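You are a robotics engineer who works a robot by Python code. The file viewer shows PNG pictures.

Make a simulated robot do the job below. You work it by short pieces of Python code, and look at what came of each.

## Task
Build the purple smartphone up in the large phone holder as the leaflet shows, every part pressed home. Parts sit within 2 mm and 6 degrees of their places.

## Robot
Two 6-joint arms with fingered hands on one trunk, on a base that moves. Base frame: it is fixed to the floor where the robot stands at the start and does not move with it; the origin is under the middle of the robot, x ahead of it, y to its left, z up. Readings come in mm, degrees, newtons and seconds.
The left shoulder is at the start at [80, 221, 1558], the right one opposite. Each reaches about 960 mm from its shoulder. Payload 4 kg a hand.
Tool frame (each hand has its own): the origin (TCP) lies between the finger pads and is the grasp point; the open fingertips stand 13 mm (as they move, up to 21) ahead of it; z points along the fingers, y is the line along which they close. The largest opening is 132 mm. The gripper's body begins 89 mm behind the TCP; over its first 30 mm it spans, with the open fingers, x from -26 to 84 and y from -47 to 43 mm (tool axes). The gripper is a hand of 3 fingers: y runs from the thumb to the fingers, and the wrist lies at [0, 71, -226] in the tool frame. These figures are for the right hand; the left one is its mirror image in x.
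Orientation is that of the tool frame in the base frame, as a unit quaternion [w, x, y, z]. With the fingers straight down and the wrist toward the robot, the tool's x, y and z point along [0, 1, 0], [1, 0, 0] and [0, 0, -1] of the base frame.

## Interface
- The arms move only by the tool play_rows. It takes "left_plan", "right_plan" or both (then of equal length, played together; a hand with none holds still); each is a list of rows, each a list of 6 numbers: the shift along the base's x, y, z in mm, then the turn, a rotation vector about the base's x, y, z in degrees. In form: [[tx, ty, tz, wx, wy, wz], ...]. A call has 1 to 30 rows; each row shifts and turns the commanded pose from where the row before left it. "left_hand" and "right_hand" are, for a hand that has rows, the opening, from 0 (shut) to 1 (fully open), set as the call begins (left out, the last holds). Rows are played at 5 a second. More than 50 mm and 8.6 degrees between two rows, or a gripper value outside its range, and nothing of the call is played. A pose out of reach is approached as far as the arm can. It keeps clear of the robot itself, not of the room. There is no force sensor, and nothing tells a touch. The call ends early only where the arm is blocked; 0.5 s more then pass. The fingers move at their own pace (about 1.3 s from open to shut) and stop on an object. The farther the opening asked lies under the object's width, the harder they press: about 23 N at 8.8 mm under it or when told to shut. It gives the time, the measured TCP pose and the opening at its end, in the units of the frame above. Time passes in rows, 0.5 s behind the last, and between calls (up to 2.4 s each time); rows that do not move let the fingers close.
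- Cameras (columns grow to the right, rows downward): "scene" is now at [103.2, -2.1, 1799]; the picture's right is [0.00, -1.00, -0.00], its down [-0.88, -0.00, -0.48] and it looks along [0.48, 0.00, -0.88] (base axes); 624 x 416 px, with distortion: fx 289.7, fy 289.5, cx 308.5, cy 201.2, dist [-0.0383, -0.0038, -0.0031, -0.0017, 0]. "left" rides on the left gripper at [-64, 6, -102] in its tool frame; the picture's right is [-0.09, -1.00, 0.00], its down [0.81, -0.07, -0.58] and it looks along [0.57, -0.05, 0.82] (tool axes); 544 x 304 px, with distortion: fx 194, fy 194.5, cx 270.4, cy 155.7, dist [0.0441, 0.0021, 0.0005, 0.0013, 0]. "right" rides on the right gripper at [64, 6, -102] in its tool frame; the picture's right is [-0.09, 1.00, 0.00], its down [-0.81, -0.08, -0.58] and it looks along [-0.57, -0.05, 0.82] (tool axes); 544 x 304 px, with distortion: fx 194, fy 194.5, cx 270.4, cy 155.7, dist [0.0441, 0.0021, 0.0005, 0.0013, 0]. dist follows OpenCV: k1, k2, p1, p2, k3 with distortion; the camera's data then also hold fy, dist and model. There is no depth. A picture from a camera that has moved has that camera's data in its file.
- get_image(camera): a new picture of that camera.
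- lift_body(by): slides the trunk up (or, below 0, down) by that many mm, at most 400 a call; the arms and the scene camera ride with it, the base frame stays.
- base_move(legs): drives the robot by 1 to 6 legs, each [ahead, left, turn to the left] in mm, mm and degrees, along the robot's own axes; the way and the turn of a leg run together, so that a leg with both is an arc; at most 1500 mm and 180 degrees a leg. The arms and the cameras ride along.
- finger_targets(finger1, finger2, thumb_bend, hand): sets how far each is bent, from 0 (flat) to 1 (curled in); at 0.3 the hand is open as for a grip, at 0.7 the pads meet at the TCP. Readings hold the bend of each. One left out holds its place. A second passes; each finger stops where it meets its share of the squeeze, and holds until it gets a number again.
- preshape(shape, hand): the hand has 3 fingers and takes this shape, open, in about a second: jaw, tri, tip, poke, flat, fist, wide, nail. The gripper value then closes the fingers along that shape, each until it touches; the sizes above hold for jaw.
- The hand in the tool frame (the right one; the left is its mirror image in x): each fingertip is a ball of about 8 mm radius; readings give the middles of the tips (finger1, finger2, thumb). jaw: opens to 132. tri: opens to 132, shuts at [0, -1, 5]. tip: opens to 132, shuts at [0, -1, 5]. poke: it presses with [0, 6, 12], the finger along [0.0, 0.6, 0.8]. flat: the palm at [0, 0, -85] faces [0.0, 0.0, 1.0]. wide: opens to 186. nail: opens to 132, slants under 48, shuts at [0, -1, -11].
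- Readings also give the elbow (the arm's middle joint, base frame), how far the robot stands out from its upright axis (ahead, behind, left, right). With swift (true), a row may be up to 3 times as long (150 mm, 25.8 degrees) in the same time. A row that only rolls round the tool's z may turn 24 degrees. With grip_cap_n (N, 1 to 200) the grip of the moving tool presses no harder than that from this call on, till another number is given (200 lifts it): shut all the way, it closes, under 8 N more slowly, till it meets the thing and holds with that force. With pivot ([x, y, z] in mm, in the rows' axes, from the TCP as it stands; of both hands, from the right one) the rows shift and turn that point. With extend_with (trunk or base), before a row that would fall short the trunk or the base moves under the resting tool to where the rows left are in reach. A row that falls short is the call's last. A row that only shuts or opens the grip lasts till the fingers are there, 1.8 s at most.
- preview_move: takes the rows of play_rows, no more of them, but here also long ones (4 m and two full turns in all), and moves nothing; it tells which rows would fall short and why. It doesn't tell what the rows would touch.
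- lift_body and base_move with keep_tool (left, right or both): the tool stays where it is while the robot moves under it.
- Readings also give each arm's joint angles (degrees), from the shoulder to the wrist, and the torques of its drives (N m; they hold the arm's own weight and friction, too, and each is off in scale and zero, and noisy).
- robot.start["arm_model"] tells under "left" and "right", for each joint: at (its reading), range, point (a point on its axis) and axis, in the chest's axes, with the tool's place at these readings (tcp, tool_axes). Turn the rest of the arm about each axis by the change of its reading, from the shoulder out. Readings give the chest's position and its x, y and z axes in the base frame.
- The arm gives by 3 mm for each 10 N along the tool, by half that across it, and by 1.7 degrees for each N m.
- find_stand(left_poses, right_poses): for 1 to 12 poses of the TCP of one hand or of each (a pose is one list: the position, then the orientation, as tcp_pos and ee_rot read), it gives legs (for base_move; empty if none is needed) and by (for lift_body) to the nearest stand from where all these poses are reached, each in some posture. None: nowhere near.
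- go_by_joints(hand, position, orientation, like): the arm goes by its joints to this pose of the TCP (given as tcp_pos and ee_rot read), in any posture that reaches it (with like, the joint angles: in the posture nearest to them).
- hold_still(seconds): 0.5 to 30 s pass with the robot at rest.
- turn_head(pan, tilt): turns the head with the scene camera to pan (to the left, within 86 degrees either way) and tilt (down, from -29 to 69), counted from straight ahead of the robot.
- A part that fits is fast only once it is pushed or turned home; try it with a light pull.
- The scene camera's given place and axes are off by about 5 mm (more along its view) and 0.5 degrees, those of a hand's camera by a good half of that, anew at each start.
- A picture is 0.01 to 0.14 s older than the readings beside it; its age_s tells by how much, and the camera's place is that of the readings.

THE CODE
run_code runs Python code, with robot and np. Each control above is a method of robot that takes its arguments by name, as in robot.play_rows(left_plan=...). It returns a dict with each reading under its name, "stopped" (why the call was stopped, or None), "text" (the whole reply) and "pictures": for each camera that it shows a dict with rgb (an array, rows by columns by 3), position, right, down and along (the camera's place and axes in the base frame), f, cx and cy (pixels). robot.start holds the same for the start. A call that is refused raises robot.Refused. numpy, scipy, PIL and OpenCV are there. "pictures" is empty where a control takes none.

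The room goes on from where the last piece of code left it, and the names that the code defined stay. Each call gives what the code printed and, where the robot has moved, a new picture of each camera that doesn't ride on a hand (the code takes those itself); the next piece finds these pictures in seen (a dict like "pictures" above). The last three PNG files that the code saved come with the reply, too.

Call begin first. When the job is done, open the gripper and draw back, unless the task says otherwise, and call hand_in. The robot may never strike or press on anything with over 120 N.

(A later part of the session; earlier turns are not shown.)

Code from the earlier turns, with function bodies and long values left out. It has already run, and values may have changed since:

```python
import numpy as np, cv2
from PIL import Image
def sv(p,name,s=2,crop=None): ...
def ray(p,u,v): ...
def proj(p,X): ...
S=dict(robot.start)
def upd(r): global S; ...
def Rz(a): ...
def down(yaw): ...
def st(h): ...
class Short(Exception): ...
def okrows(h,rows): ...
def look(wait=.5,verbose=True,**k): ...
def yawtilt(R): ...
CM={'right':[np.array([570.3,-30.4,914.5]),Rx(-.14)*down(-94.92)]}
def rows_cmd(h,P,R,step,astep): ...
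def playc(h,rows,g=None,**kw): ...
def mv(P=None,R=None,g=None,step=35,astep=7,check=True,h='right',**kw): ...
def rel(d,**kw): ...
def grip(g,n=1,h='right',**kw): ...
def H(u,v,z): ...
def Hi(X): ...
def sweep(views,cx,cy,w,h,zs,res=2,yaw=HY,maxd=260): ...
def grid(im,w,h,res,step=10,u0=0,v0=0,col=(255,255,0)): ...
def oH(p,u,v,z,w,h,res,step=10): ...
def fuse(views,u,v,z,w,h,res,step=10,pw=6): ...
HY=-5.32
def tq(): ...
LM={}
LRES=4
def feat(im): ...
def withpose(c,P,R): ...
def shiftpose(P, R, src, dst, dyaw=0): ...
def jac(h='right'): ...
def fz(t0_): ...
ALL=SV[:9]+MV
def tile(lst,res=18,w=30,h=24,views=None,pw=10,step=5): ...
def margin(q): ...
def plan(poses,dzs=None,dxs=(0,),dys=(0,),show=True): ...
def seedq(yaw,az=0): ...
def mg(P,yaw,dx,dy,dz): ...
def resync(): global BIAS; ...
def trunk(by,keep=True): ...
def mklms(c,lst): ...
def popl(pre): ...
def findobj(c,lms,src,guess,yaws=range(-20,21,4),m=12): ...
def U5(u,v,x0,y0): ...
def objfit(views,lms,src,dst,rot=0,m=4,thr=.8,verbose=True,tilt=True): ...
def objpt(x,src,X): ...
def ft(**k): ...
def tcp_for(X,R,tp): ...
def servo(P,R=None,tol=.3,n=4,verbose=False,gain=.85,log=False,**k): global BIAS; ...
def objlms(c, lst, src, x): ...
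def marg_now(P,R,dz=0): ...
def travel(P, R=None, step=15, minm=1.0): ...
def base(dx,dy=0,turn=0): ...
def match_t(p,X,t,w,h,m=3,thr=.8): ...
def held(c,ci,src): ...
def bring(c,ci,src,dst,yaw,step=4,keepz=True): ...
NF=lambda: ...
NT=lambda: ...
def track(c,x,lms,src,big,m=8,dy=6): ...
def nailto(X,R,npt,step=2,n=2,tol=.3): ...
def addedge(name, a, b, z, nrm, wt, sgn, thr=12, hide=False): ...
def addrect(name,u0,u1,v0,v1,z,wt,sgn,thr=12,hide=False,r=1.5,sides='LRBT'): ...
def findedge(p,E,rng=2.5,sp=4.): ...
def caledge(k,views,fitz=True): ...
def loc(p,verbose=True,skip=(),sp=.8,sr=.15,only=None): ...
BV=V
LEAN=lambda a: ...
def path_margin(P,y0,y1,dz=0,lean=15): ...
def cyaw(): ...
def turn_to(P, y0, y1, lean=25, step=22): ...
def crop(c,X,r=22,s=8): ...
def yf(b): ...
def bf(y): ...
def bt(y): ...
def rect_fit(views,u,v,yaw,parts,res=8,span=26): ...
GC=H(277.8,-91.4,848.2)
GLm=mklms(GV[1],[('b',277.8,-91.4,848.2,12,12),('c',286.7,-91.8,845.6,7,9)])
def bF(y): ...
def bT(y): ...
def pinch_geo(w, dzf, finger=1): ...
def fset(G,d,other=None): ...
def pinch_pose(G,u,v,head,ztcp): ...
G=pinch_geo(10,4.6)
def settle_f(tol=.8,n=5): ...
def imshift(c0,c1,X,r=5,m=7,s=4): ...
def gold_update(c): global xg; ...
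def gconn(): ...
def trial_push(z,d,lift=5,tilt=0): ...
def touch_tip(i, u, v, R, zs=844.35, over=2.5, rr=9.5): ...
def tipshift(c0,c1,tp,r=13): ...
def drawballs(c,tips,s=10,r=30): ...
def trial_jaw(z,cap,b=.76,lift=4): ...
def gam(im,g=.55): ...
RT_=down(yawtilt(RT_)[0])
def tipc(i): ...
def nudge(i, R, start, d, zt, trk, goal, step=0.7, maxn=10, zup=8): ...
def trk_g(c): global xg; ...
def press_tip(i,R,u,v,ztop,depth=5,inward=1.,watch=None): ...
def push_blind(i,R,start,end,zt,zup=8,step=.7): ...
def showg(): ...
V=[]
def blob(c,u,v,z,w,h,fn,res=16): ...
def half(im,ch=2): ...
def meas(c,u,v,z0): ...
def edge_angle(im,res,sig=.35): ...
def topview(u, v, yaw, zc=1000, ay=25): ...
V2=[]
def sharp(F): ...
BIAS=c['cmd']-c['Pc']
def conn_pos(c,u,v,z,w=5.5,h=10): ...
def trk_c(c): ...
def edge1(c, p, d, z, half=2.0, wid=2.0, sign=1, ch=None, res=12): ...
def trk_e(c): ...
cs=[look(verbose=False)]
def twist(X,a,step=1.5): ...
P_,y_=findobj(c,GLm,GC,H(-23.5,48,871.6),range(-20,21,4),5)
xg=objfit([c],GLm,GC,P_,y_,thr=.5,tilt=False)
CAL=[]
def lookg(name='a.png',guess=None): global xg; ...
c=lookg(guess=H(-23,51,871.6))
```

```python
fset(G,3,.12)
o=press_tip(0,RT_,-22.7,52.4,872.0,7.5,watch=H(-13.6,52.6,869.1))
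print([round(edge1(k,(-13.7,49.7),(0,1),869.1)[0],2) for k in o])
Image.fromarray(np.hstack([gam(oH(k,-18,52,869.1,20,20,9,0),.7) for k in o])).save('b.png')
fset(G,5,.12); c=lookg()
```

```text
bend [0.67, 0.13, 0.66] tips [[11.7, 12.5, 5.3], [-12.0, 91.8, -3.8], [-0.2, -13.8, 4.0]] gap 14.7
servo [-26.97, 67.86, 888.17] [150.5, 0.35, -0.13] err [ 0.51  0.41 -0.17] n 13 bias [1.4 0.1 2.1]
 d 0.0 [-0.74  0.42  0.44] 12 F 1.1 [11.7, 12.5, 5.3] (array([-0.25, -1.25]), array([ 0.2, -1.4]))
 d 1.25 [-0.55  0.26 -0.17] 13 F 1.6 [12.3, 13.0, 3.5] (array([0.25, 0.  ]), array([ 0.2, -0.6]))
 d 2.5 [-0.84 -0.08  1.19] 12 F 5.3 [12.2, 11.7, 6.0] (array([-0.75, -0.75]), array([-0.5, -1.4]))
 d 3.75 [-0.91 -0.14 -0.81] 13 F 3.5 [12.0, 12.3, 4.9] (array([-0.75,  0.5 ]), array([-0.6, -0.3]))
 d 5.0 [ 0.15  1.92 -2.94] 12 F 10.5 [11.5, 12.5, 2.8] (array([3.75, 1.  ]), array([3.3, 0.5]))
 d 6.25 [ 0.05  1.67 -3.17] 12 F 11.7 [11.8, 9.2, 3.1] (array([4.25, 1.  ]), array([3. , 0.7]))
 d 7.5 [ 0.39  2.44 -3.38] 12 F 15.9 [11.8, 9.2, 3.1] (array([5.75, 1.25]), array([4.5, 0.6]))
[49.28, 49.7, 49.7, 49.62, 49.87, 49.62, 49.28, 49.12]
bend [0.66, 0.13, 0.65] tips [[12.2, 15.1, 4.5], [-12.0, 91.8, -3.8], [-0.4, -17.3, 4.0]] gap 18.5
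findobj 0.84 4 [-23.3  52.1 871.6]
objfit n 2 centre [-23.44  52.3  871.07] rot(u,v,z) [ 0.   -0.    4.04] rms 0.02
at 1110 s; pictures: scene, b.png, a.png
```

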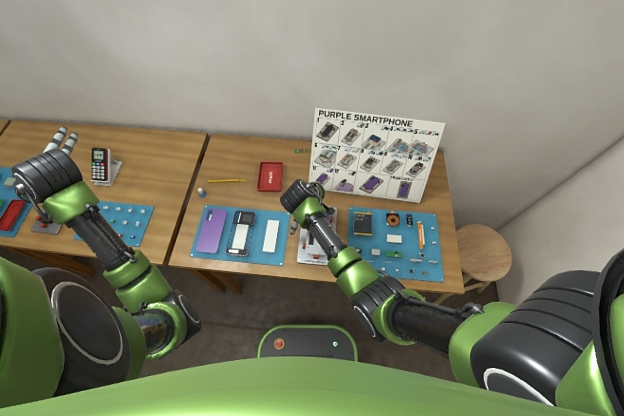

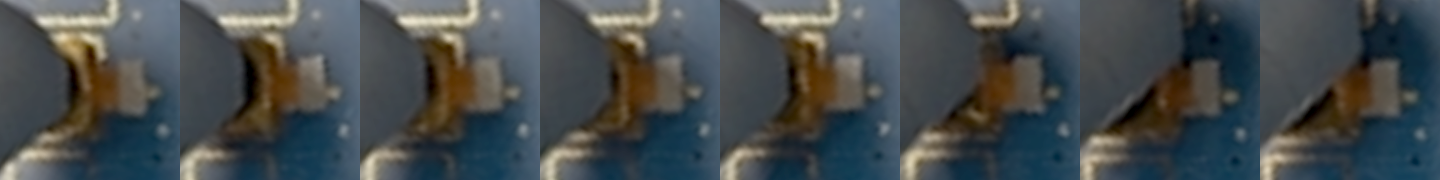

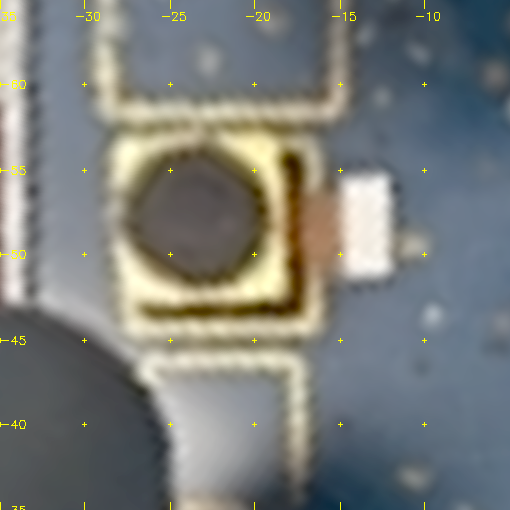

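```python
def addlm(views,lst,s=.2):
    for nm,u,v,z,w,h in lst:
        X=H(u,v,z); LM[nm]=dict(X=X,w=w,h=h,t=feat(fuse(views,u,v,z,w,h,LRES,0)),s=s)
addlm(BV,[('bdChip1',9.7,52.5,868.4,15,15),('bdChip2',21.2,52.5,868.4,12,13),('bdFront',24.25,71.9,868.4,13,13),('bdEar',4.25,72.9,868.4,19,12),('bdBig',-22.8,69,868.3,18,14),('bdDots',-6,63,868.2,10,10),('bdDots2',4,37,868.2,14,9),('bdShR',25,41,868.3,12,10)])
c=look(); c=look(sp=1.5)
def relg(c):
    q=dict(c); x=objfit([c],GLm,GC,np.r_[xg[:2],871.5],xg[5],thr=.5,tilt=False,verbose=False); Y=[]
    for k,z in (('b',871.55),('c',869.1)):
        X=x[:3]+Rz(x[5]).apply(GLm[k]['X']-GC); o,d=ray(c,*proj(c,X)[0]); Y.append(Hi(o+d*(z-o[2])/d[2]))
    print('body',Y[0][:2].round(2),'conn',Y[1][:2].round(2),'yaw',round(x[5]-1.7,1),c['nfid'])
relg(c)
c=push_blind(0,RT_,(-34.5,54),(-31.3,54),882.8); c=lookg(); relg(c)
```

```text
loc {'hTR': 0.22, 'lTR': 0.15, 'bdChip1': 0.92, 'bdChip2': 0.91, 'bdShR': 1.02} {'stripLL': (14, -0.02), 'stripLR': (11, -0.01), 'stripLB': (1, -0.43), 'stripLT': (3, -0.03), 'stripRL': (4, -0.08), 'stripRT': (3, -0.04), 'frisL': (2, -0.08), 'frisR': (3, -0.03), 'frisB': (9, 0.01), 'frisT': (4, 0.0), 'plateL': (11, 0.15), 'plateR': (2, 0.31), 'plateT': (10, -0.15), 'matLT': (4, -0.1), 'sTLL': (3, 0.07), 'sTLT': (2, 0.08), 'sTRR': (1, 0.05), 'sTRT': (2, -0.03), 'sBLL': (3, -0.0), 'sBLB': (2, -0.49), 'sTL': (2, 0.2), 'sTT': (3, 0.05)} d [ 0.18 -0.09  0.32  0.43 -0.54  0.89] sig [0.05 0.03 0.07 0.04 0.06 0.02]
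loc {'hTR': 0.06, 'lTR': 0.11, 'bdChip1': 0.95, 'bdChip2': 0.93, 'bdShR': 1.07} {'stripLL': (14, -0.02), 'stripLR': (11, 0.0), 'stripLB': (1, -0.45), 'stripLT': (3, -0.05), 'stripRL': (4, -0.08), 'stripRT': (3, -0.02), 'frisL': (2, -0.1), 'frisR': (3, -0.08), 'frisB': (9, 0.08), 'frisT': (4, 0.01), 'plateL': (11, 0.13), 'plateR': (1, 1.52), 'plateT': (10, -0.12), 'matLT': (4, -0.09), 'sTLL': (3, 0.07), 'sTLT': (2, 0.06), 'sTRR': (1, 0.05), 'sTRT': (2, -0.06), 'sBLL': (3, 0.01), 'sBLB': (2, -0.47), 'sTL': (2, 0.2), 'sTT': (3, 0.07)} d [ 0.15 -0.09  0.33  0.44 -0.54  0.9 ] sig [0.05 0.03 0.07 0.04 0.05 0.02]
body [-23.24  52.16] conn [-14.33  52.36] yaw 2.4 16
servo [-37.88, 73.27, 884.44] [150.67, 0.37, -0.48] err [-0.25 -0.41 -0.14] n 12 bias [ 0.8 -0.1  2.2]
  tip [-31.62  53.74 882.94] [11.5, 15.5, 6.0] [-0.3 -0.6 -0.2 -0.1 -0.1 -0.4 -0.1]
findobj 0.85 4 [-22.7  52.3 871.6]
objfit n 2 centre [-22.65  52.49 871.48] rot(u,v,z) [-0.   0.   3.8] rms 0.0
body [-22.62  52.46] conn [-13.67  52.61] yaw 2.1 15
at 1120 s; pictures: scene, a.png
```

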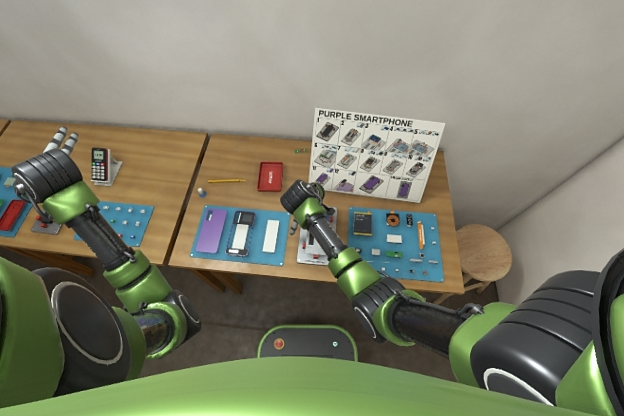

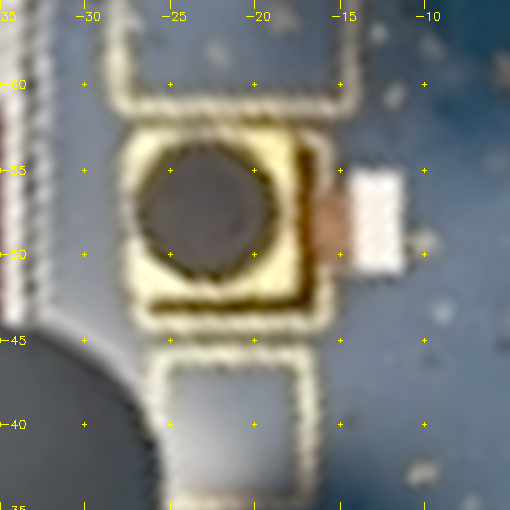

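```python
BD=popl('bd'); B0=H(0.19,54.74,868.05)
def reloc(c): return loc(prep2(c),False,sp=1.5)
def prep2(c): return withpose(c,c['Pc'],c['Rcor'])
def bpose(vs): return objfit([reloc(c) for c in vs],BD,B0,B0,0,thr=.7,tilt=False)
for nm,vs in [('BV',BV[:3]),('V',V),('V2',V2[:4]),('pinch',cs[:1]),('pinch2',cs[2:]),('press0',o[:1]),('press3',o[3:4]),('press5',o[5:6]),('press7',o[7:]),('now',[c])]:
    print(nm,end=' '); bpose(vs)
```

```text
BV objfit n 24 centre [  0.19  54.72 867.86] rot(u,v,z) [-0.  0. -0.] rms 0.06
V objfit n 28 centre [  0.47  54.85 867.77] rot(u,v,z) [0.   0.   0.19] rms 0.07
V2 objfit n 30 centre [  0.42  54.87 867.82] rot(u,v,z) [-0.   0.   0.2] rms 0.07
pinch objfit n 4 centre [  0.17  54.76 867.83] rot(u,v,z) [-0.    0.   -0.12] rms 0.06
pinch2 objfit n 5 centre [  0.21  54.66 868.08] rot(u,v,z) [-0.    0.    0.01] rms 0.06
press0 objfit n 6 centre [  0.18  54.68 867.91] rot(u,v,z) [0.   0.   0.05] rms 0.06
press3 objfit n 6 centre [  0.23  54.81 867.66] rot(u,v,z) [ 0.   -0.    0.03] rms 0.05
press5 objfit n 6 centre [  0.13  54.71 867.72] rot(u,v,z) [ 0.   -0.    0.05] rms 0.07
press7 objfit n 4 centre [ -0.17  54.17 867.91] rot(u,v,z) [ 0.   -0.    0.23] rms 0.08
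now objfit n 4 centre [  0.54  54.51 868.  ] rot(u,v,z) [ 0.    0.   -0.37] rms 0.05
at 1120 s; pictures: none, as the robot has not moved
```

```python
BD2=dict(BD); BD2['gold']=None; del BD2['gold']
def bpose(vs,verbose=True): return objfit(vs,BD,B0,B0,0,thr=.7,tilt=False,verbose=verbose)
mv(H(5,54,900),RT_); grip(13/132,2,grip_cap_n=200); settle_f(); trunk(25); print(S['right_fingertips'],S['right_shape'])
c=servo(H(7,54,886),RT_); bpose([c]); b=CM['right'][0]-c['Pc']; t0_=tq(); o=[]
for d in (0,1.5,3,4.5,6,7.5,9):
    mv(H(7,54,882.2-d)+b,step=1.5,check=False); c=look(verbose=False,wait=0,sp=2.5); o.append(c)
    print(d,Hi(c['Pc']).round(2),c['nfid'],'F',round(fz(t0_),1),np.array(S['right_fingertips'])[:,1:].ravel(),end=' '); bpose([c])
upd(robot.hold_still(seconds=1)); mv(H(7,54,892)+b,step=4,check=False); c=look(verbose=False); bpose([c]); c=lookg(); bpose([c]); relg(c)
```

```text
trunk 1533.0 -> 1559.3 read-cmd [-0.8  0.4 -1.6]
[[11.8, 13.7, 4.7], [-12.1, 15.1, 4.6], [-0.1, -15.2, 3.9]] jaw
servo [6.66, 54.14, 886.03] [150.27, 0.05, 0.01] err [-0.17 -0.32 -0.03] n 14 bias [ 1.6 -0.4  1.9]
objfit n 4 centre [  0.67  54.53 867.93] rot(u,v,z) [-0.   -0.   -0.17] rms 0.05
0 [  6.78  54.1  882.92] 14 F 1.7 [ 13.7   4.7  15.1   4.6 -15.2   3.9] objfit n 4 centre [  0.63  54.53 867.91] rot(u,v,z) [-0.   0.  -0.2] rms 0.07
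1.5 [  6.48  53.66 882.1 ] 13 F 2.7 [ 13.7   4.7  14.2   4.4 -15.2   3.9] objfit n 4 centre [  0.64  54.59 867.9 ] rot(u,v,z) [-0.    0.   -0.25] rms 0.09
3 [  6.47  53.81 881.9 ] 13 F 4.7 [ 13.7   4.7  14.2   4.4 -15.2   3.9] objfit n 4 centre [  0.56  54.65 867.82] rot(u,v,z) [-0.    0.   -0.24] rms 0.09
4.5 [  6.21  53.92 881.9 ] 14 F 7.0 [ 13.7   4.7  14.2   4.4 -15.2   3.9] objfit n 5 centre [  0.34  54.69 867.97] rot(u,v,z) [-0.   -0.   -0.24] rms 0.09
6 [  6.43  54.27 881.66] 13 F 9.5 [ 13.7   4.7  14.2   4.4 -15.2   4. ] objfit n 4 centre [  0.27  54.73 867.82] rot(u,v,z) [-0.    0.   -0.24] rms 0.09
7.5 [  6.46  54.35 881.52] 14 F 13.3 [ 13.7   4.7  14.2   4.4 -15.2   4. ] objfit n 4 centre [  0.31  54.71 867.87] rot(u,v,z) [-0.    0.   -0.21] rms 0.1
9 [  6.38  54.3  881.58] 14 F 16.3 [ 13.7   4.7  14.2   4.4 -15.2   4. ] objfit n 4 centre [  0.26  54.73 867.79] rot(u,v,z) [-0.    0.   -0.24] rms 0.09
objfit n 4 centre [  0.36  54.61 868.04] rot(u,v,z) [-0.   -0.   -0.19] rms 0.04
findobj 0.88 4 [-22.9  52.7 871.6]
objfit n 2 centre [-23.05  52.72 871.29] rot(u,v,z) [-0.   -0.    3.92] rms 0.01
objfit n 5 centre [  0.22  54.72 867.93] rot(u,v,z) [-0.    0.   -0.34] rms 0.06
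body [-22.95  52.64] conn [-14.02  52.81] yaw 2.2 14
at 1138 s; pictures: scene, a.png
```

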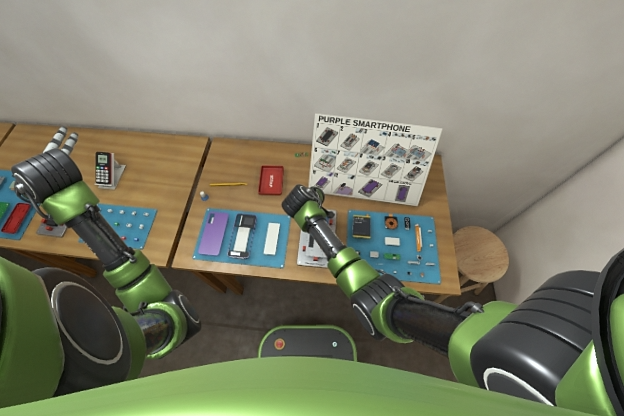

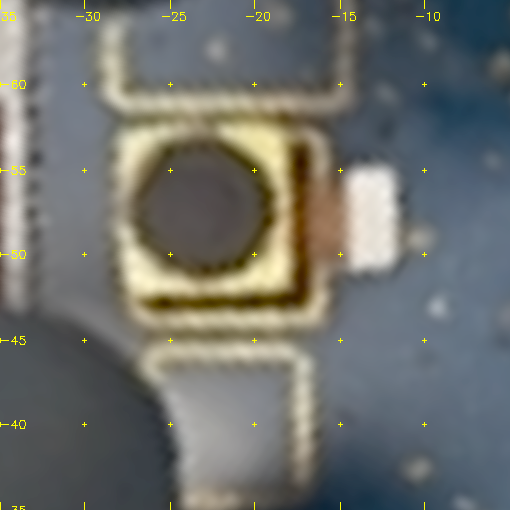

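```python
mv(H(-20,52,905)); trunk(20); G=pinch_geo(13,4.9); print(G)
mv(H(340,-46,900),HY+100,step=30); fset(G,6,.12); settle_f()
popl('big'); V3=[]
for u,v,z,y in [(352,-46,878,120),(352,-46,878,87),(352,-46,878,60)]:
    mv(H(u,v,z),HY+y); V3.append(look(verbose=False)); print(V3[-1]['nfid'],(V3[-1]['cmd']-V3[-1]['Pc']).round(2))
VB=V3+ALL
print('lens',sweep(VB,*H(357.7,-46.3,0)[:2],10,10,np.arange(845,852,.2),res=4),'corner',sweep(VB,*H(365.5,-48.5,0)[:2],4,4,np.arange(844,852,.2),res=4),'conn',sweep(VB,*H(352.5,-37.3,0)[:2],6,5,np.arange(843,850,.2),res=4))
Image.fromarray(np.hstack([grid(gam(fuse(VB,356,-44,z,28,28,22,0),.8),28,28,22,2,356,-44) for z in (845.6,848.3)])).save('a.png'); sv(V3[1],'b.png',2)
```

```text
trunk 1558.4 -> 1575.4 read-cmd [-1.7  0.5 -1.8]
{'skew': np.float64(27.349464048610002), 'yF': np.float64(11.100204278843478), 'yT': np.float64(-12.100204278843478), 'cen': array([ 6.10855044, -0.29013212]), 'f': 1}
bend [0.64, 0.29, 0.64] tips [[11.9, 17.7, 4.3], [-11.9, 76.3, 2.4], [0.1, -18.7, 3.8]] gap 23.4
8 [2.46 1.02 1.44]
9 [2.4  0.69 1.17]
7 [2.75 1.21 1.2 ]
lens (np.float64(849.200000000001), 15, 0.9) corner (np.float64(849.2000000000012), 14, 0.92) conn (np.float64(845.6000000000006), 15, 0.95)
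at 1152 s; pictures: scene, a.png, b.png
```

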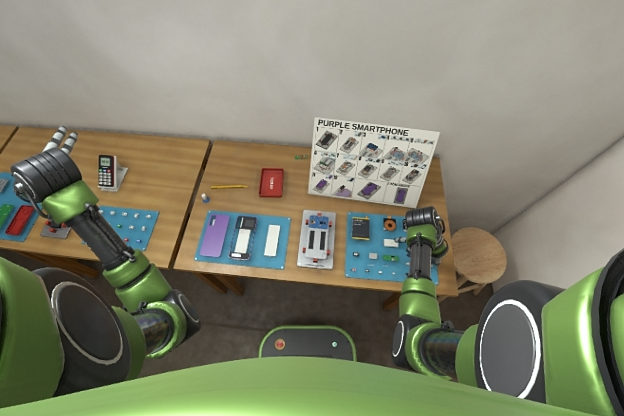

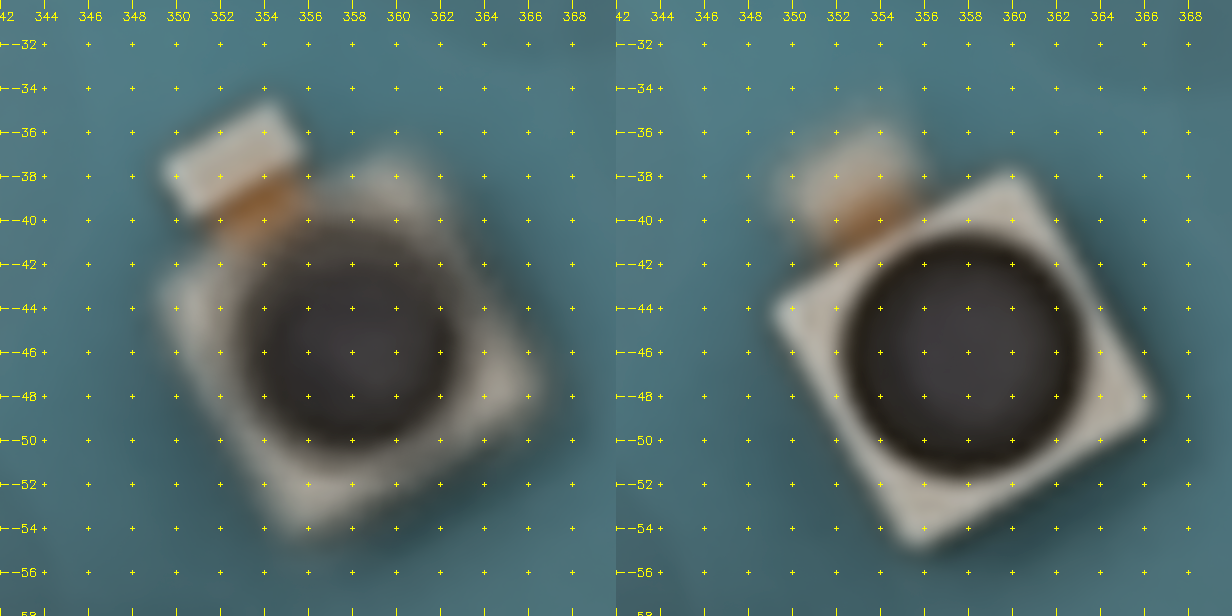

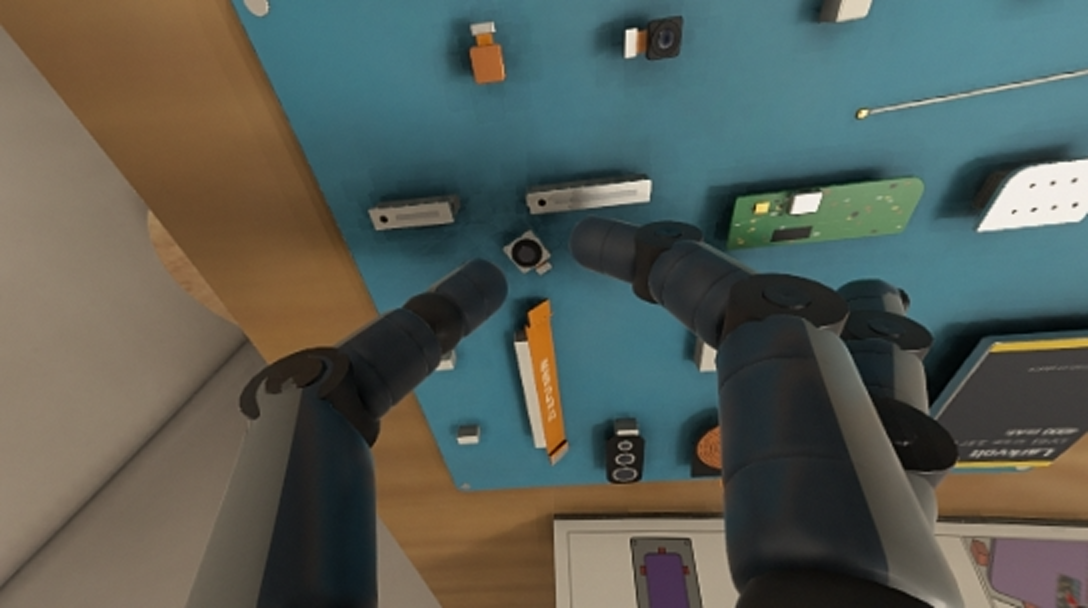

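```python
def mkl(views,lst):
    out={}
    for nm,u,v,z,w,h in lst: out[nm]=dict(X=H(u,v,z),w=w,h=h,t=feat(fuse(views,u,v,z,w,h,LRES,0)))
    return out
BGC=H(357.85,-46.3,849.1); BGL=mkl(V3,[('b',357.85,-46.3,849.1,14,14),('c',352.6,-37.2,845.6,7,6)])
G=pinch_geo(13,4.15); BIAS=np.array([2.4,.8,1.2])
def pick_small(G,u,v,head,z,cap=3,b=(.745,.745),lift=4,watch=None,op=3,pre=6):
    playc('right',[[0.]*6],grip_cap_n=30); fset(G,op,.12)
    P,R=pinch_pose(G,u,v,head,z); mv(P+BIAS+[0,0,pre+4],R); settle_f(); servo(P+[0,0,pre+4],R,n=1); mv(P+BIAS+[0,0,1.5],R,step=3,check=False); c=servo(P+[0,0,1.5],R,n=2)
    mv(P+BIAS,R,step=1,check=False); playc('right',[[0.]*6],grip_cap_n=cap); ca=look(verbose=False)
    ft(**{'finger%d'%G['f']:b[0],'thumb_bend':b[1],'finger%d'%(3-G['f']):.12}); settle_f(); cb=look(verbose=False,wait=0); t1=S['right_fingertips']
    rel([0,0,lift],step=2,check=False); cd=look(verbose=False)
    print('P',Hi(P).round(2),[Hi(c['Pc']).round(2).tolist() for c in (ca,cb,cd)],t1,S['right_fingertips'],'shift',imshift(cb,cd,watch) if watch is not None else '')
    return [ca,cb,cd]
T3=pick_small(G,357.85,-46.3,120.1,858.4,watch=BGL['c']['X'])
Image.fromarray(np.hstack([gam(crop(c,BGC,24,10),.7) for c in T3])).save('a.png')
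```

```text
bend [0.65, 0.11, 0.65] tips [[11.7, 16.2, 5.0], [-12.4, 92.4, -5.0], [0.4, -17.1, 3.9]] gap 20.6
servo [356.62, -40.47, 868.08] [94.42, 0.17, -0.68] err [ 0.21 -0.57  0.32] n 9 bias [2.8 0.8 1.7]
servo [357.29, -39.88, 859.31] [93.86, 0.23, 0.19] err [-0.32  0.15  0.59] n 8 bias [3.  1.3 1.9]
bend [0.71, 0.11, 0.68] tips [[12.7, 9.1, 2.0], [-12.4, 92.4, -5.0], [0.1, -9.9, 3.1]] gap 6.6
P [357.17 -40.21 858.4 ] [[357.05, -40.43, 858.51], [356.9, -40.33, 859.0], [356.97, -40.5, 862.33]] [[11.5, 7.5, 3.4], [-12.4, 92.4, -5.0], [-0.2, -8.6, 3.5]] [[11.7, 6.7, 2.2], [-12.4, 92.4, -5.0], [0.3, -9.4, 4.2]] shift (array([4.5 , 3.75]), 0.76, array([ 0. , -2.3]))
at 1166 s; pictures: scene, a.png
```

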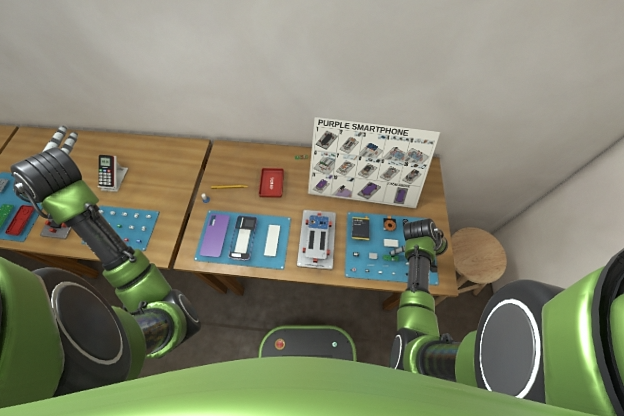

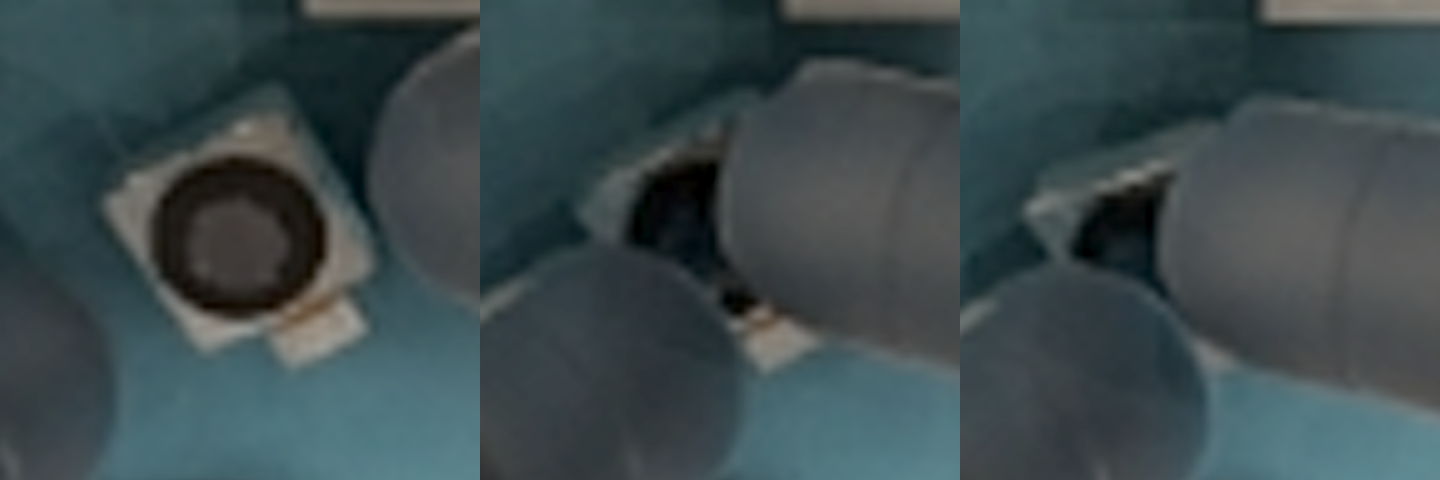

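```python
cs=[T3[2]]
rel([0,0,4],step=2); cs.append(look(verbose=False)); upd(robot.hold_still(seconds=3)); cs.append(look(verbose=False)); print(S['right_fingertips'])
Image.fromarray(np.hstack([gam(crop(c,c['Pc']+c['Rcor'].apply([6,0,10]),24,10),.6) for c in cs])).save('a.png')
```

```text
[[11.7, 6.7, 2.2], [-12.4, 92.4, -5.0], [0.3, -9.4, 4.2]]
at 1171 s; pictures: scene, a.png
```

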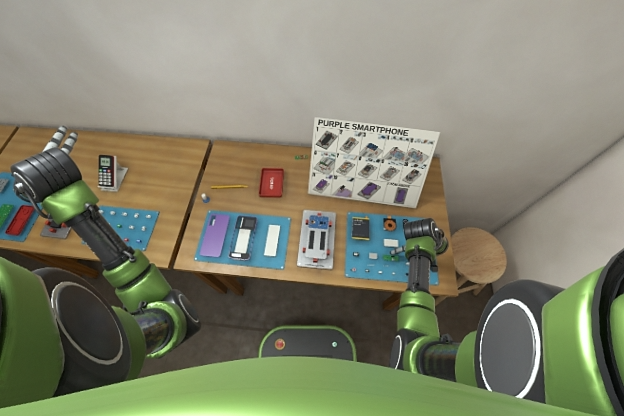

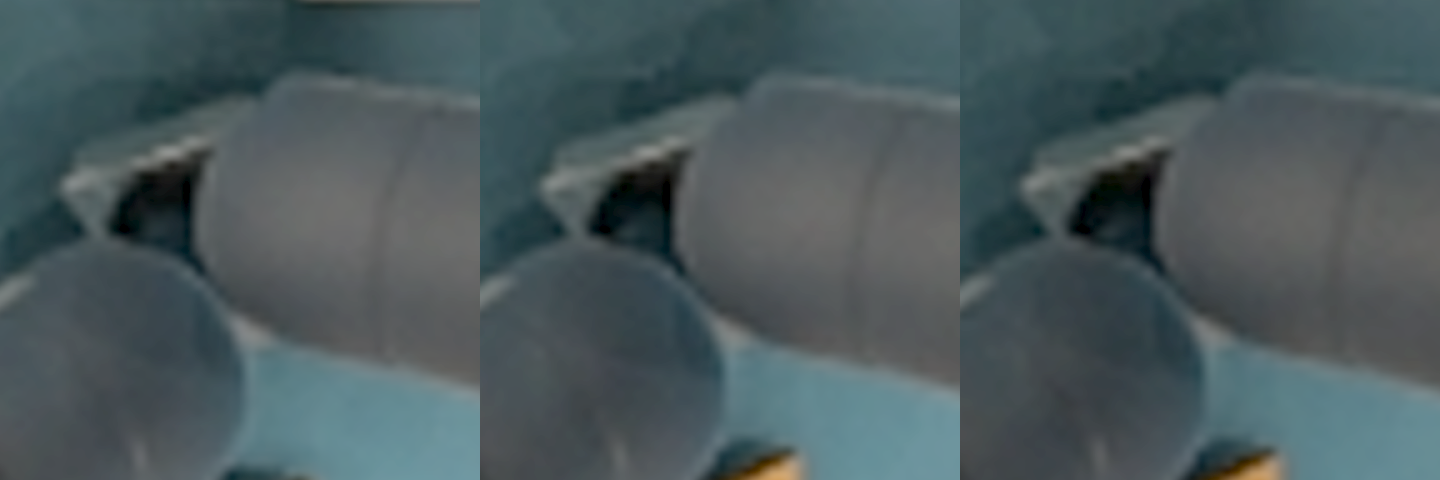

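```python
cg=T3[1]; q=withpose(cs[2],cg['Pc'],cg['Rcor'])
Image.fromarray(np.hstack([grid(gam(oH(p,358,-48,849.1,24,24,22,0),.55),24,24,22,2,358,-48) for p in (T3[0],T3[1],q)])).save('a.png')
mv(CM['right'][0]+[0,0,25],step=10)
def turn_slow(P,y0,y1,lean=22,step=8):
    mv(P,LEAN(lean)*down(HY+y0),step=15,astep=4)
    n=int(np.ceil(abs(y1-y0)/step)); ax=LEAN(lean).apply([0,0,1]); rows=[[0,0,0]+[float(x) for x in ax*(y1-y0)/n]]*n
    ok,t=okrows('right',rows)
    if not ok: raise Short(t)
    playc('right',rows); st('right')
print(path_margin(H(310,-15,925),HY+93,HY-25,0,22),cyaw())
```

```text
(9.6, [25.0, -2.0, 0.0, 92.0, 10.0, -109.0, 4.0]) 93.94203053910977
at 1172 s; pictures: scene, a.png
```

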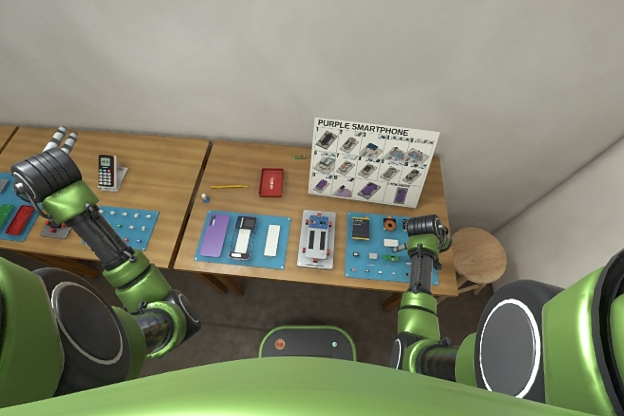

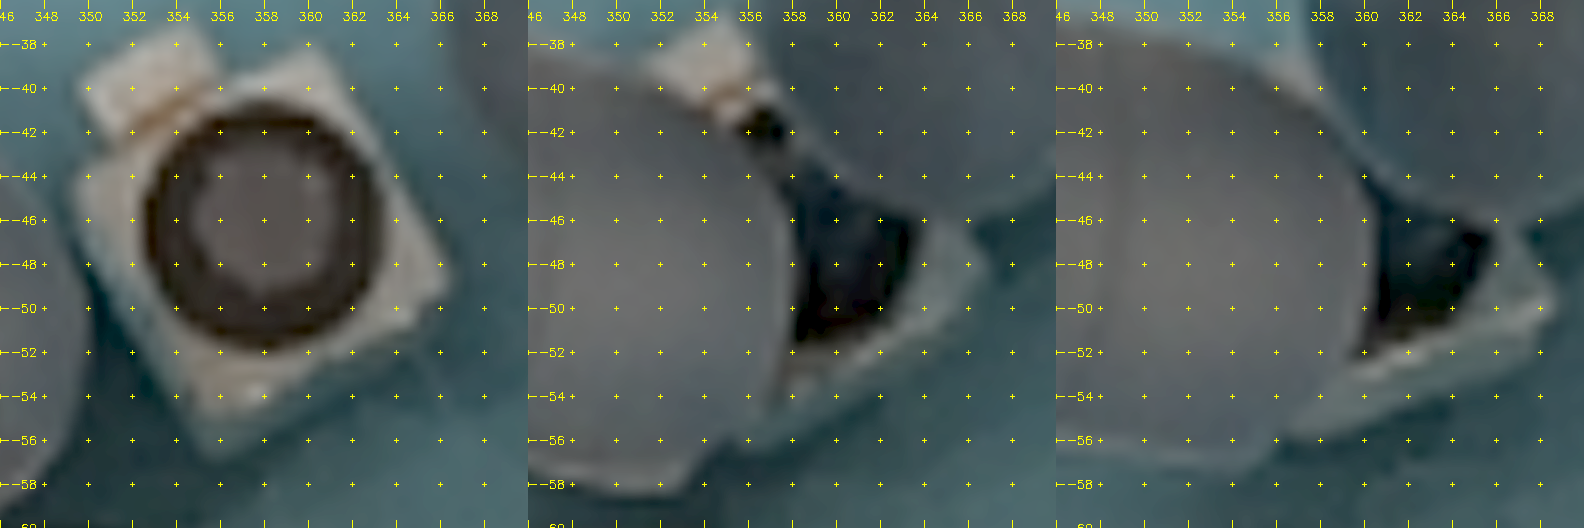

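```python
turn_slow(H(315,-15,915),94,-21)
src=H(359.5,-46.5,844.35); PT,R2=shiftpose(cg['Pc'],cg['Rcor'],src,H(320,-12,844.35),-115); R2=down(yawtilt(R2)[0]); print(Hi(PT),yawtilt(R2)-[HY,0,0])
plan([(PT,R2)],dzs=(0,8,-20))
print(okrows('right',rows_cmd('right',PT+[0,0,10],R2,15,4))[0])
c=look(); sv(gam(c['rgb'],.8),'a.png',2)
```

```text
right t 1177.3 [ 572.3 -349.6  912.9] rv [  1.  -21.2 -24.2] gap 3.7 J [23.7, -2.8, 0.0, 90.7, 5.3, -107.4, -0.3] chestz 1575.4
[326.69159961 -12.2513214  859.0026605 ] [-19.11393238   0.           0.        ]
[(np.float64(7.8), 8, 0, 0, [[52.0, -110.0, 2.0]]), (np.float64(5.0), 0, 0, 0, [[55.0, -112.0, 2.0]]), (-53.9, -20, 0, 0, [[60.0, -115.0, 3.0]])]
True
loc {'rTR': 0.14, 'rBR': 0.47, 'lens1': 0.06, 'lens2': 0.02, 'sub1': 0.12, 'sub3': 0.13, 'ris1': 0.35, 'ris2': 0.04, 'ris4': 0.07, 'brS': 0.2, 'coaxR': 0.18} {'matRR': (10, 0.07), 'matRB': (5, -0.05), 'matRT': (5, -0.05)} d [-0.29 -0.09  0.39 -1.09  0.62  0.69] sig [0.15 0.13 0.09 0.08 0.07 0.04]
at 1178 s; pictures: scene, a.png
```

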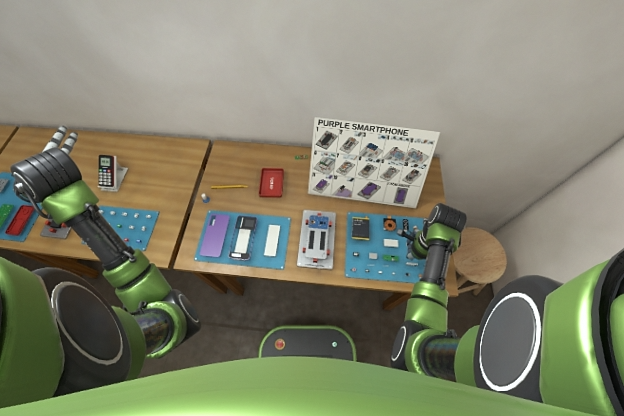

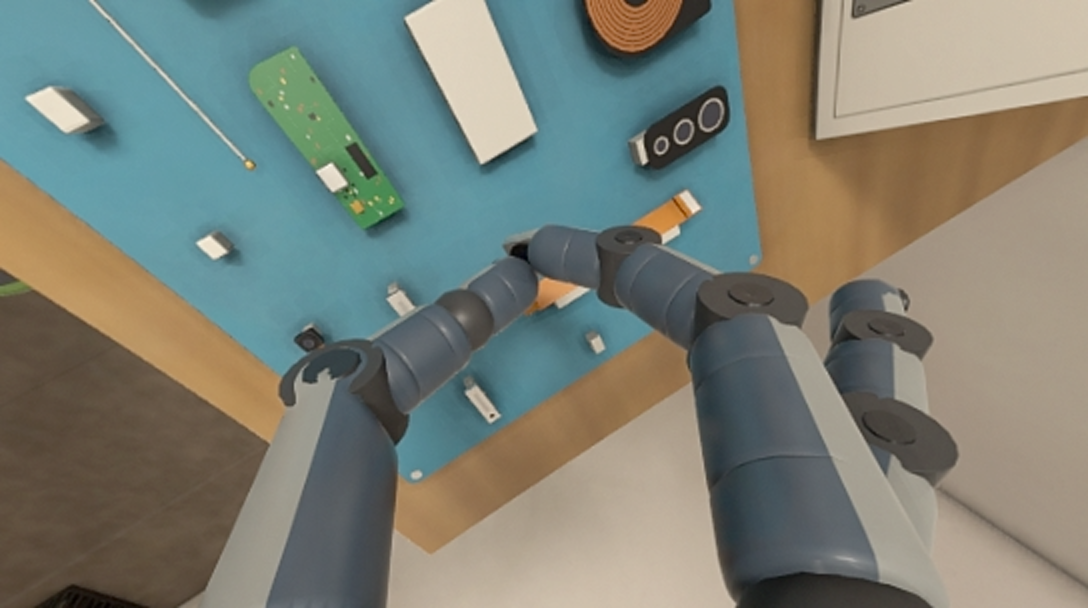

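```python
PARK=0.0
PT,R2=shiftpose(cg['Pc'],cg['Rcor'],src,H(312,-25,844.35),-115); R2=down(yawtilt(R2)[0])
trunk(8); mv(PT+[0,0,12],R2,step=10,astep=3); ft(finger2=PARK); c=servo(PT+[0,0,10],R2,n=1); cs=[c]
mv(PT+BIAS+[0,0,2],R2,step=3,check=False); c=servo(PT+[0,0,2],R2,n=1); cs.append(c)
mv(PT+BIAS,R2,step=1,check=False); cs.append(look(verbose=False)); print(Hi(cs[-1]['Pc']).round(2),S['right_fingertips'])
playc('right',[[0.]*6],grip_cap_n=30); fset(G,3); cs.append(look(verbose=False)); rel([0,0,12],step=4); c=look(verbose=False)
P_,y_=findobj(c,BGL,BGC,H(312,-25,849.1),range(-136,-103,4),5); xB=objfit([cs[-1],c],BGL,BGC,P_,y_,thr=.5,tilt=False)
Image.fromarray(np.hstack([grid(gam(oH(withpose(p,cs[2]['Pc'],cs[2]['Rcor']),313,-25,849.1,24,24,16,0),.6),24,24,16,4,313,-25) for p in cs])).save('a.png')
```

```text
trunk 1575.4 -> 1584.6 read-cmd [-3.2 -1.2 -2.6]
bend [0.71, 0.06, 0.69] tips [[12.2, 6.1, 3.2], [-12.4, 99.1, -9.4], [-0.6, -9.4, 3.1]] gap 3.7
servo [317.59, -26.06, 869.04] [-18.91, -0.36, 0.19] err [ 0.7  -1.17 -0.04] n 13 bias [3.  0.2 1.6]
servo [318.77, -25.09, 860.98] [-18.92, -0.3, 0.28] err [-0.15  0.1   0.03] n 10 bias [ 2.9 -0.1  1.8]
[318.95 -24.98 859.84] [[12.3, 6.7, 3.1], [-12.0, 104.1, -13.3], [0.3, -7.9, 3.1]]
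bend [0.65, 0.0, 0.65] tips [[12.5, 17.5, 5.1], [-11.8, 103.0, -13.2], [0.3, -18.5, 4.2]] gap 20.9
findobj 0.96 -120 [311.4 -29.  849.1]
objfit n 4 centre [311.02 -28.86 850.18] rot(u,v,z) [   0.     -0.   -119.08] rms 0.08
at 1192 s; pictures: scene, a.png
```

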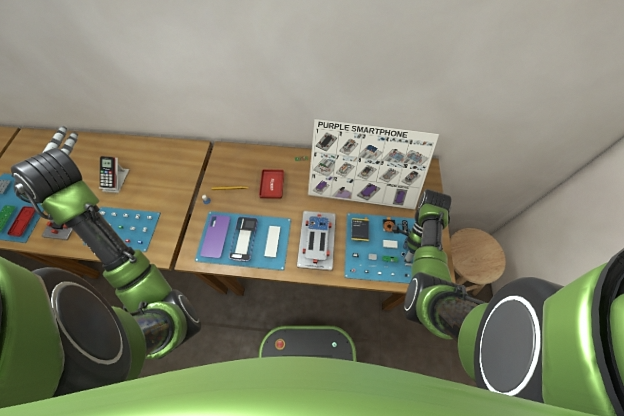

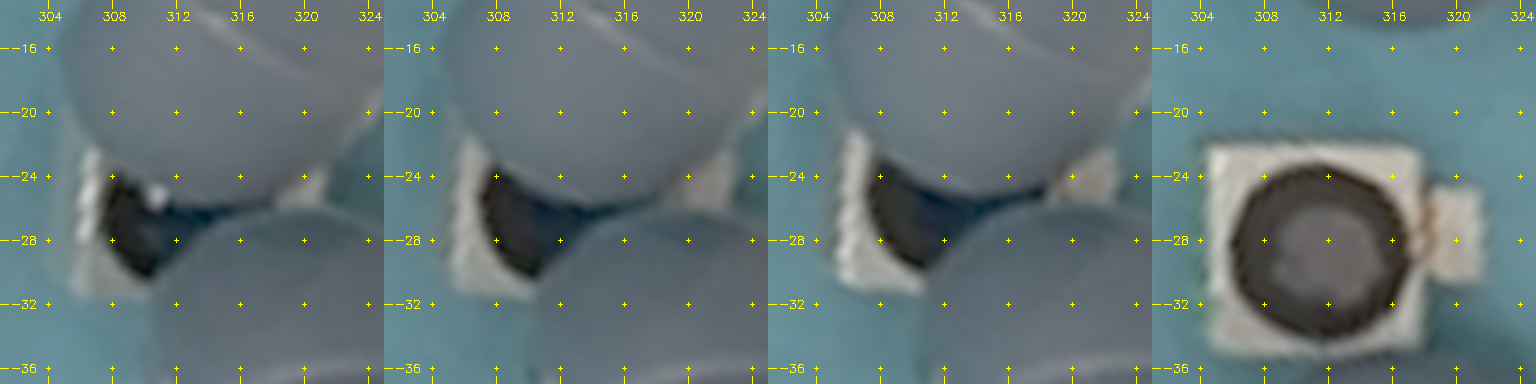

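```python
def pinch_pose(G,u,v,head,ztcp):
    R=down(HY+head-G['skew']-G.get('dsk',0)*np.sign(G['skew'])); return tcp_for(H(u,v,ztcp),R,np.r_[G['cen'],0]),R
def pick_small(G,u,v,head,z,cap=3,b=(.745,.745),lift=4,watch=None,op=3,pre=6):
    playc('right',[[0.]*6],grip_cap_n=30); fset(G,op,PARK)
    P,R=pinch_pose(G,u,v,head,z); mv(P+BIAS+[0,0,pre+4],R); settle_f(); servo(P+[0,0,pre+4],R,n=1); mv(P+BIAS+[0,0,1.5],R,step=3,check=False); c=servo(P+[0,0,1.5],R,n=2)
    mv(P+BIAS,R,step=1,check=False); playc('right',[[0.]*6],grip_cap_n=cap); ca=look(verbose=False)
    ft(**{'finger%d'%G['f']:b[0],'thumb_bend':b[1],'finger%d'%(3-G['f']):PARK}); settle_f(); cb=look(verbose=False,wait=0); t1=S['right_fingertips']
    rel([0,0,lift],step=2,check=False); cd=look(verbose=False)
    print('P',Hi(P).round(2),[Hi(c['Pc']).round(2).tolist() for c in (ca,cb,cd)],t1,S['right_fingertips'],'shift',imshift(cb,cd,watch) if watch is not None else '')
    return [ca,cb,cd]
def strip(cs,ref,u,v,z,w=24,res=16,name='a.png',g=.6,step=4):
    Image.fromarray(np.hstack([grid(gam(oH(withpose(p,ref['Pc'],ref['Rcor']) if ref is not None else p,u,v,z,w,w,res,0),g),w,w,res,step,u,v) for p in cs])).save(name)
mv(H(311,-29,885),HY-19); mv(H(311,-29,880),HY-70); c1=look(verbose=False); mv(H(308,-33,875),HY-122); c2=look(verbose=False); BIAS=c2['cmd']-c2['Pc']; print(BIAS)
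xB=objfit([c,c1,c2],BGL,BGC,xB[:3],xB[5],thr=.5,tilt=False)
G['dsk']=6
T4=pick_small(G,*Hi(xB[:3])[:2],-90+120.1+xB[5],859.8)
strip(T4,T4[1],313,-29,849.1,24,22,step=2)
```

```text
Traceback (most recent call last):
  File "code157", line 14, in <module>
    mv(H(311,-29,885),HY-19); mv(H(311,-29,880),HY-70); c1=look(verbose=False); mv(H(308,-33,875),HY-122); c2=look(verbose=False); BIAS=c2['cmd']-c2['Pc']; print(BIAS)
    ~~^^^^^^^^^^^^^^^^^^^^^^
  File "code28", line 28, in mv
    if not ok: raise Short(t)
               ^^^^^^^^^^^^^^
Short: right hand would fall short: row 1 (row 1: joint 5 at its end (1 is at the shoulder); short by 9.0 mm and 0.0 degrees; no clear posture reaches the last pose from here; it does with the base 141.0 mm ahead and 141.0 to the left; it does with the tool turned by [6.0, -14.0, 0.0] degrees about the base axes; with extend_with the robot looks for a place from which the rows are in reach)
right fingertips at the last pose, as now bent (base frame): [[578.0, -338.0, 878.0], [650.0, -393.0, 897.0], [542.0, -336.0, 880.0]]
at 1192 s; pictures: scene
```

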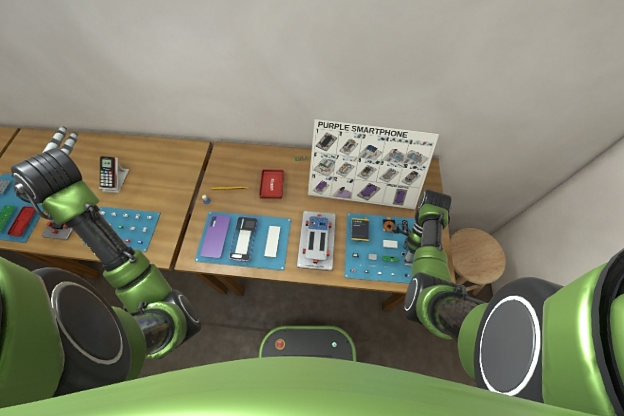

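```python
print(Hi(CM['right'][0]))
mv(H(316,-27,877),HY-70); c1=look(verbose=False); mv(H(310,-33,877),HY-122); c2=look(verbose=False); BIAS=c2['cmd']-c2['Pc']; print(BIAS)
xB=objfit([c,c1,c2],BGL,BGC,xB[:3],xB[5],thr=.5,tilt=False)
G['dsk']=6
T4=pick_small(G,*Hi(xB[:3])[:2],-90+120.1+xB[5],859.8)
strip(T4,T4[1],313,-29,849.1,24,22,step=2)
```

```text
[318.51541583 -22.3806756  872.83209593]
[ 2.92177524 -0.41083817  2.05502319]
objfit n 6 centre [311.6  -29.12 849.12] rot(u,v,z) [   0.     -0.   -119.86] rms 0.15
bend [0.65, 0.0, 0.65] tips [[12.7, 16.3, 5.0], [-11.8, 103.0, -13.2], [0.3, -18.5, 4.2]] gap 20.5
servo [308.26, -34.53, 869.7] [-121.55, 0.4, 0.58] err [ 0.05 -0.32  0.1 ] n 9 bias [3.1 0.  1.8]
servo [308.82, -33.77, 861.04] [-122.06, -0.06, -0.06] err [-0.66  0.3   0.26] n 11 bias [ 3.  -0.2  1.6]
bend [0.71, 0.0, 0.69] tips [[12.0, 8.1, 2.1], [-12.3, 104.9, -13.5], [0.6, -7.2, 3.3]] gap 4.7
P [308.58 -34.45 859.8 ] [[308.83, -34.43, 860.11], [308.8, -34.46, 860.1], [308.45, -34.66, 863.22]] [[12.0, 6.6, 2.1], [-12.3, 104.9, -13.5], [0.6, -3.4, 2.2]] [[12.0, 6.6, 2.1], [-12.3, 104.9, -13.5], [0.6, -3.4, 2.2]] shift
at 1211 s; pictures: scene, a.png
```

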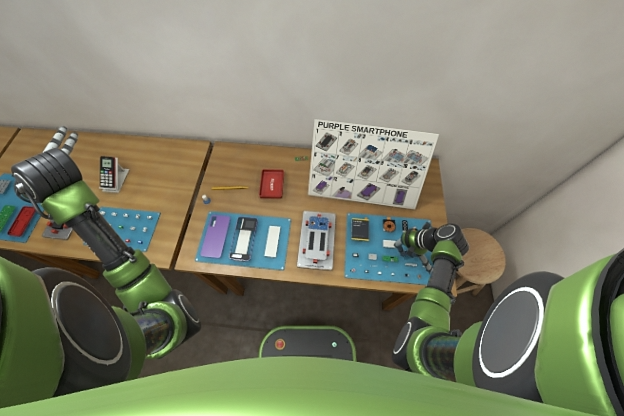

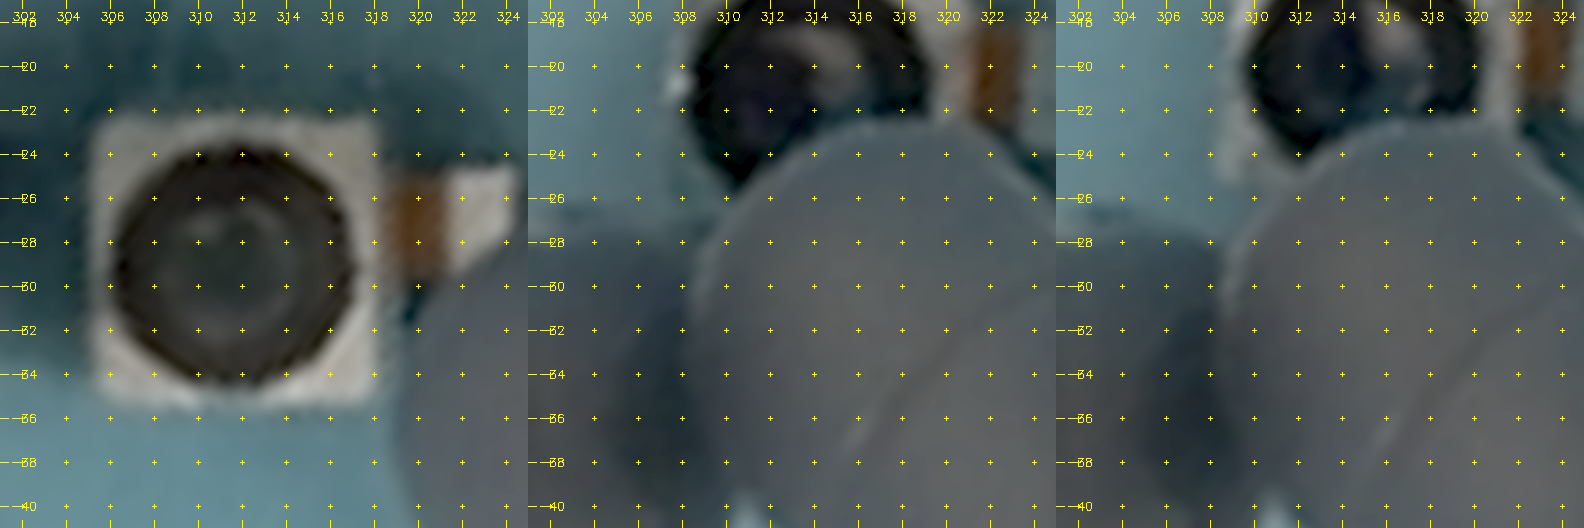

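```python
rel([0,0,10],step=4); playc('right',[[0.]*6],grip_cap_n=30); fset(G,5,PARK); c=look(verbose=False)
P_,y_=findobj(c,BGL,BGC,H(314,-21,849.1),range(-140,-99,4),6); xB=objfit([c],BGL,BGC,P_,y_,thr=.5,tilt=False)
strip(T4+[c],None,313,-25,849.1,36,11,step=5)
```

```text
bend [0.64, 0.0, 0.64] tips [[12.0, 17.2, 5.2], [-12.1, 103.3, -13.2], [0.6, -19.0, 4.7]] gap 23.2
findobj 0.71 -120 [313.7 -21.1 849.1]
objfit n 2 centre [314.35 -20.43 851.14] rot(u,v,z) [   0.     -0.   -126.88] rms 0.05
at 1214 s; pictures: scene, a.png
```

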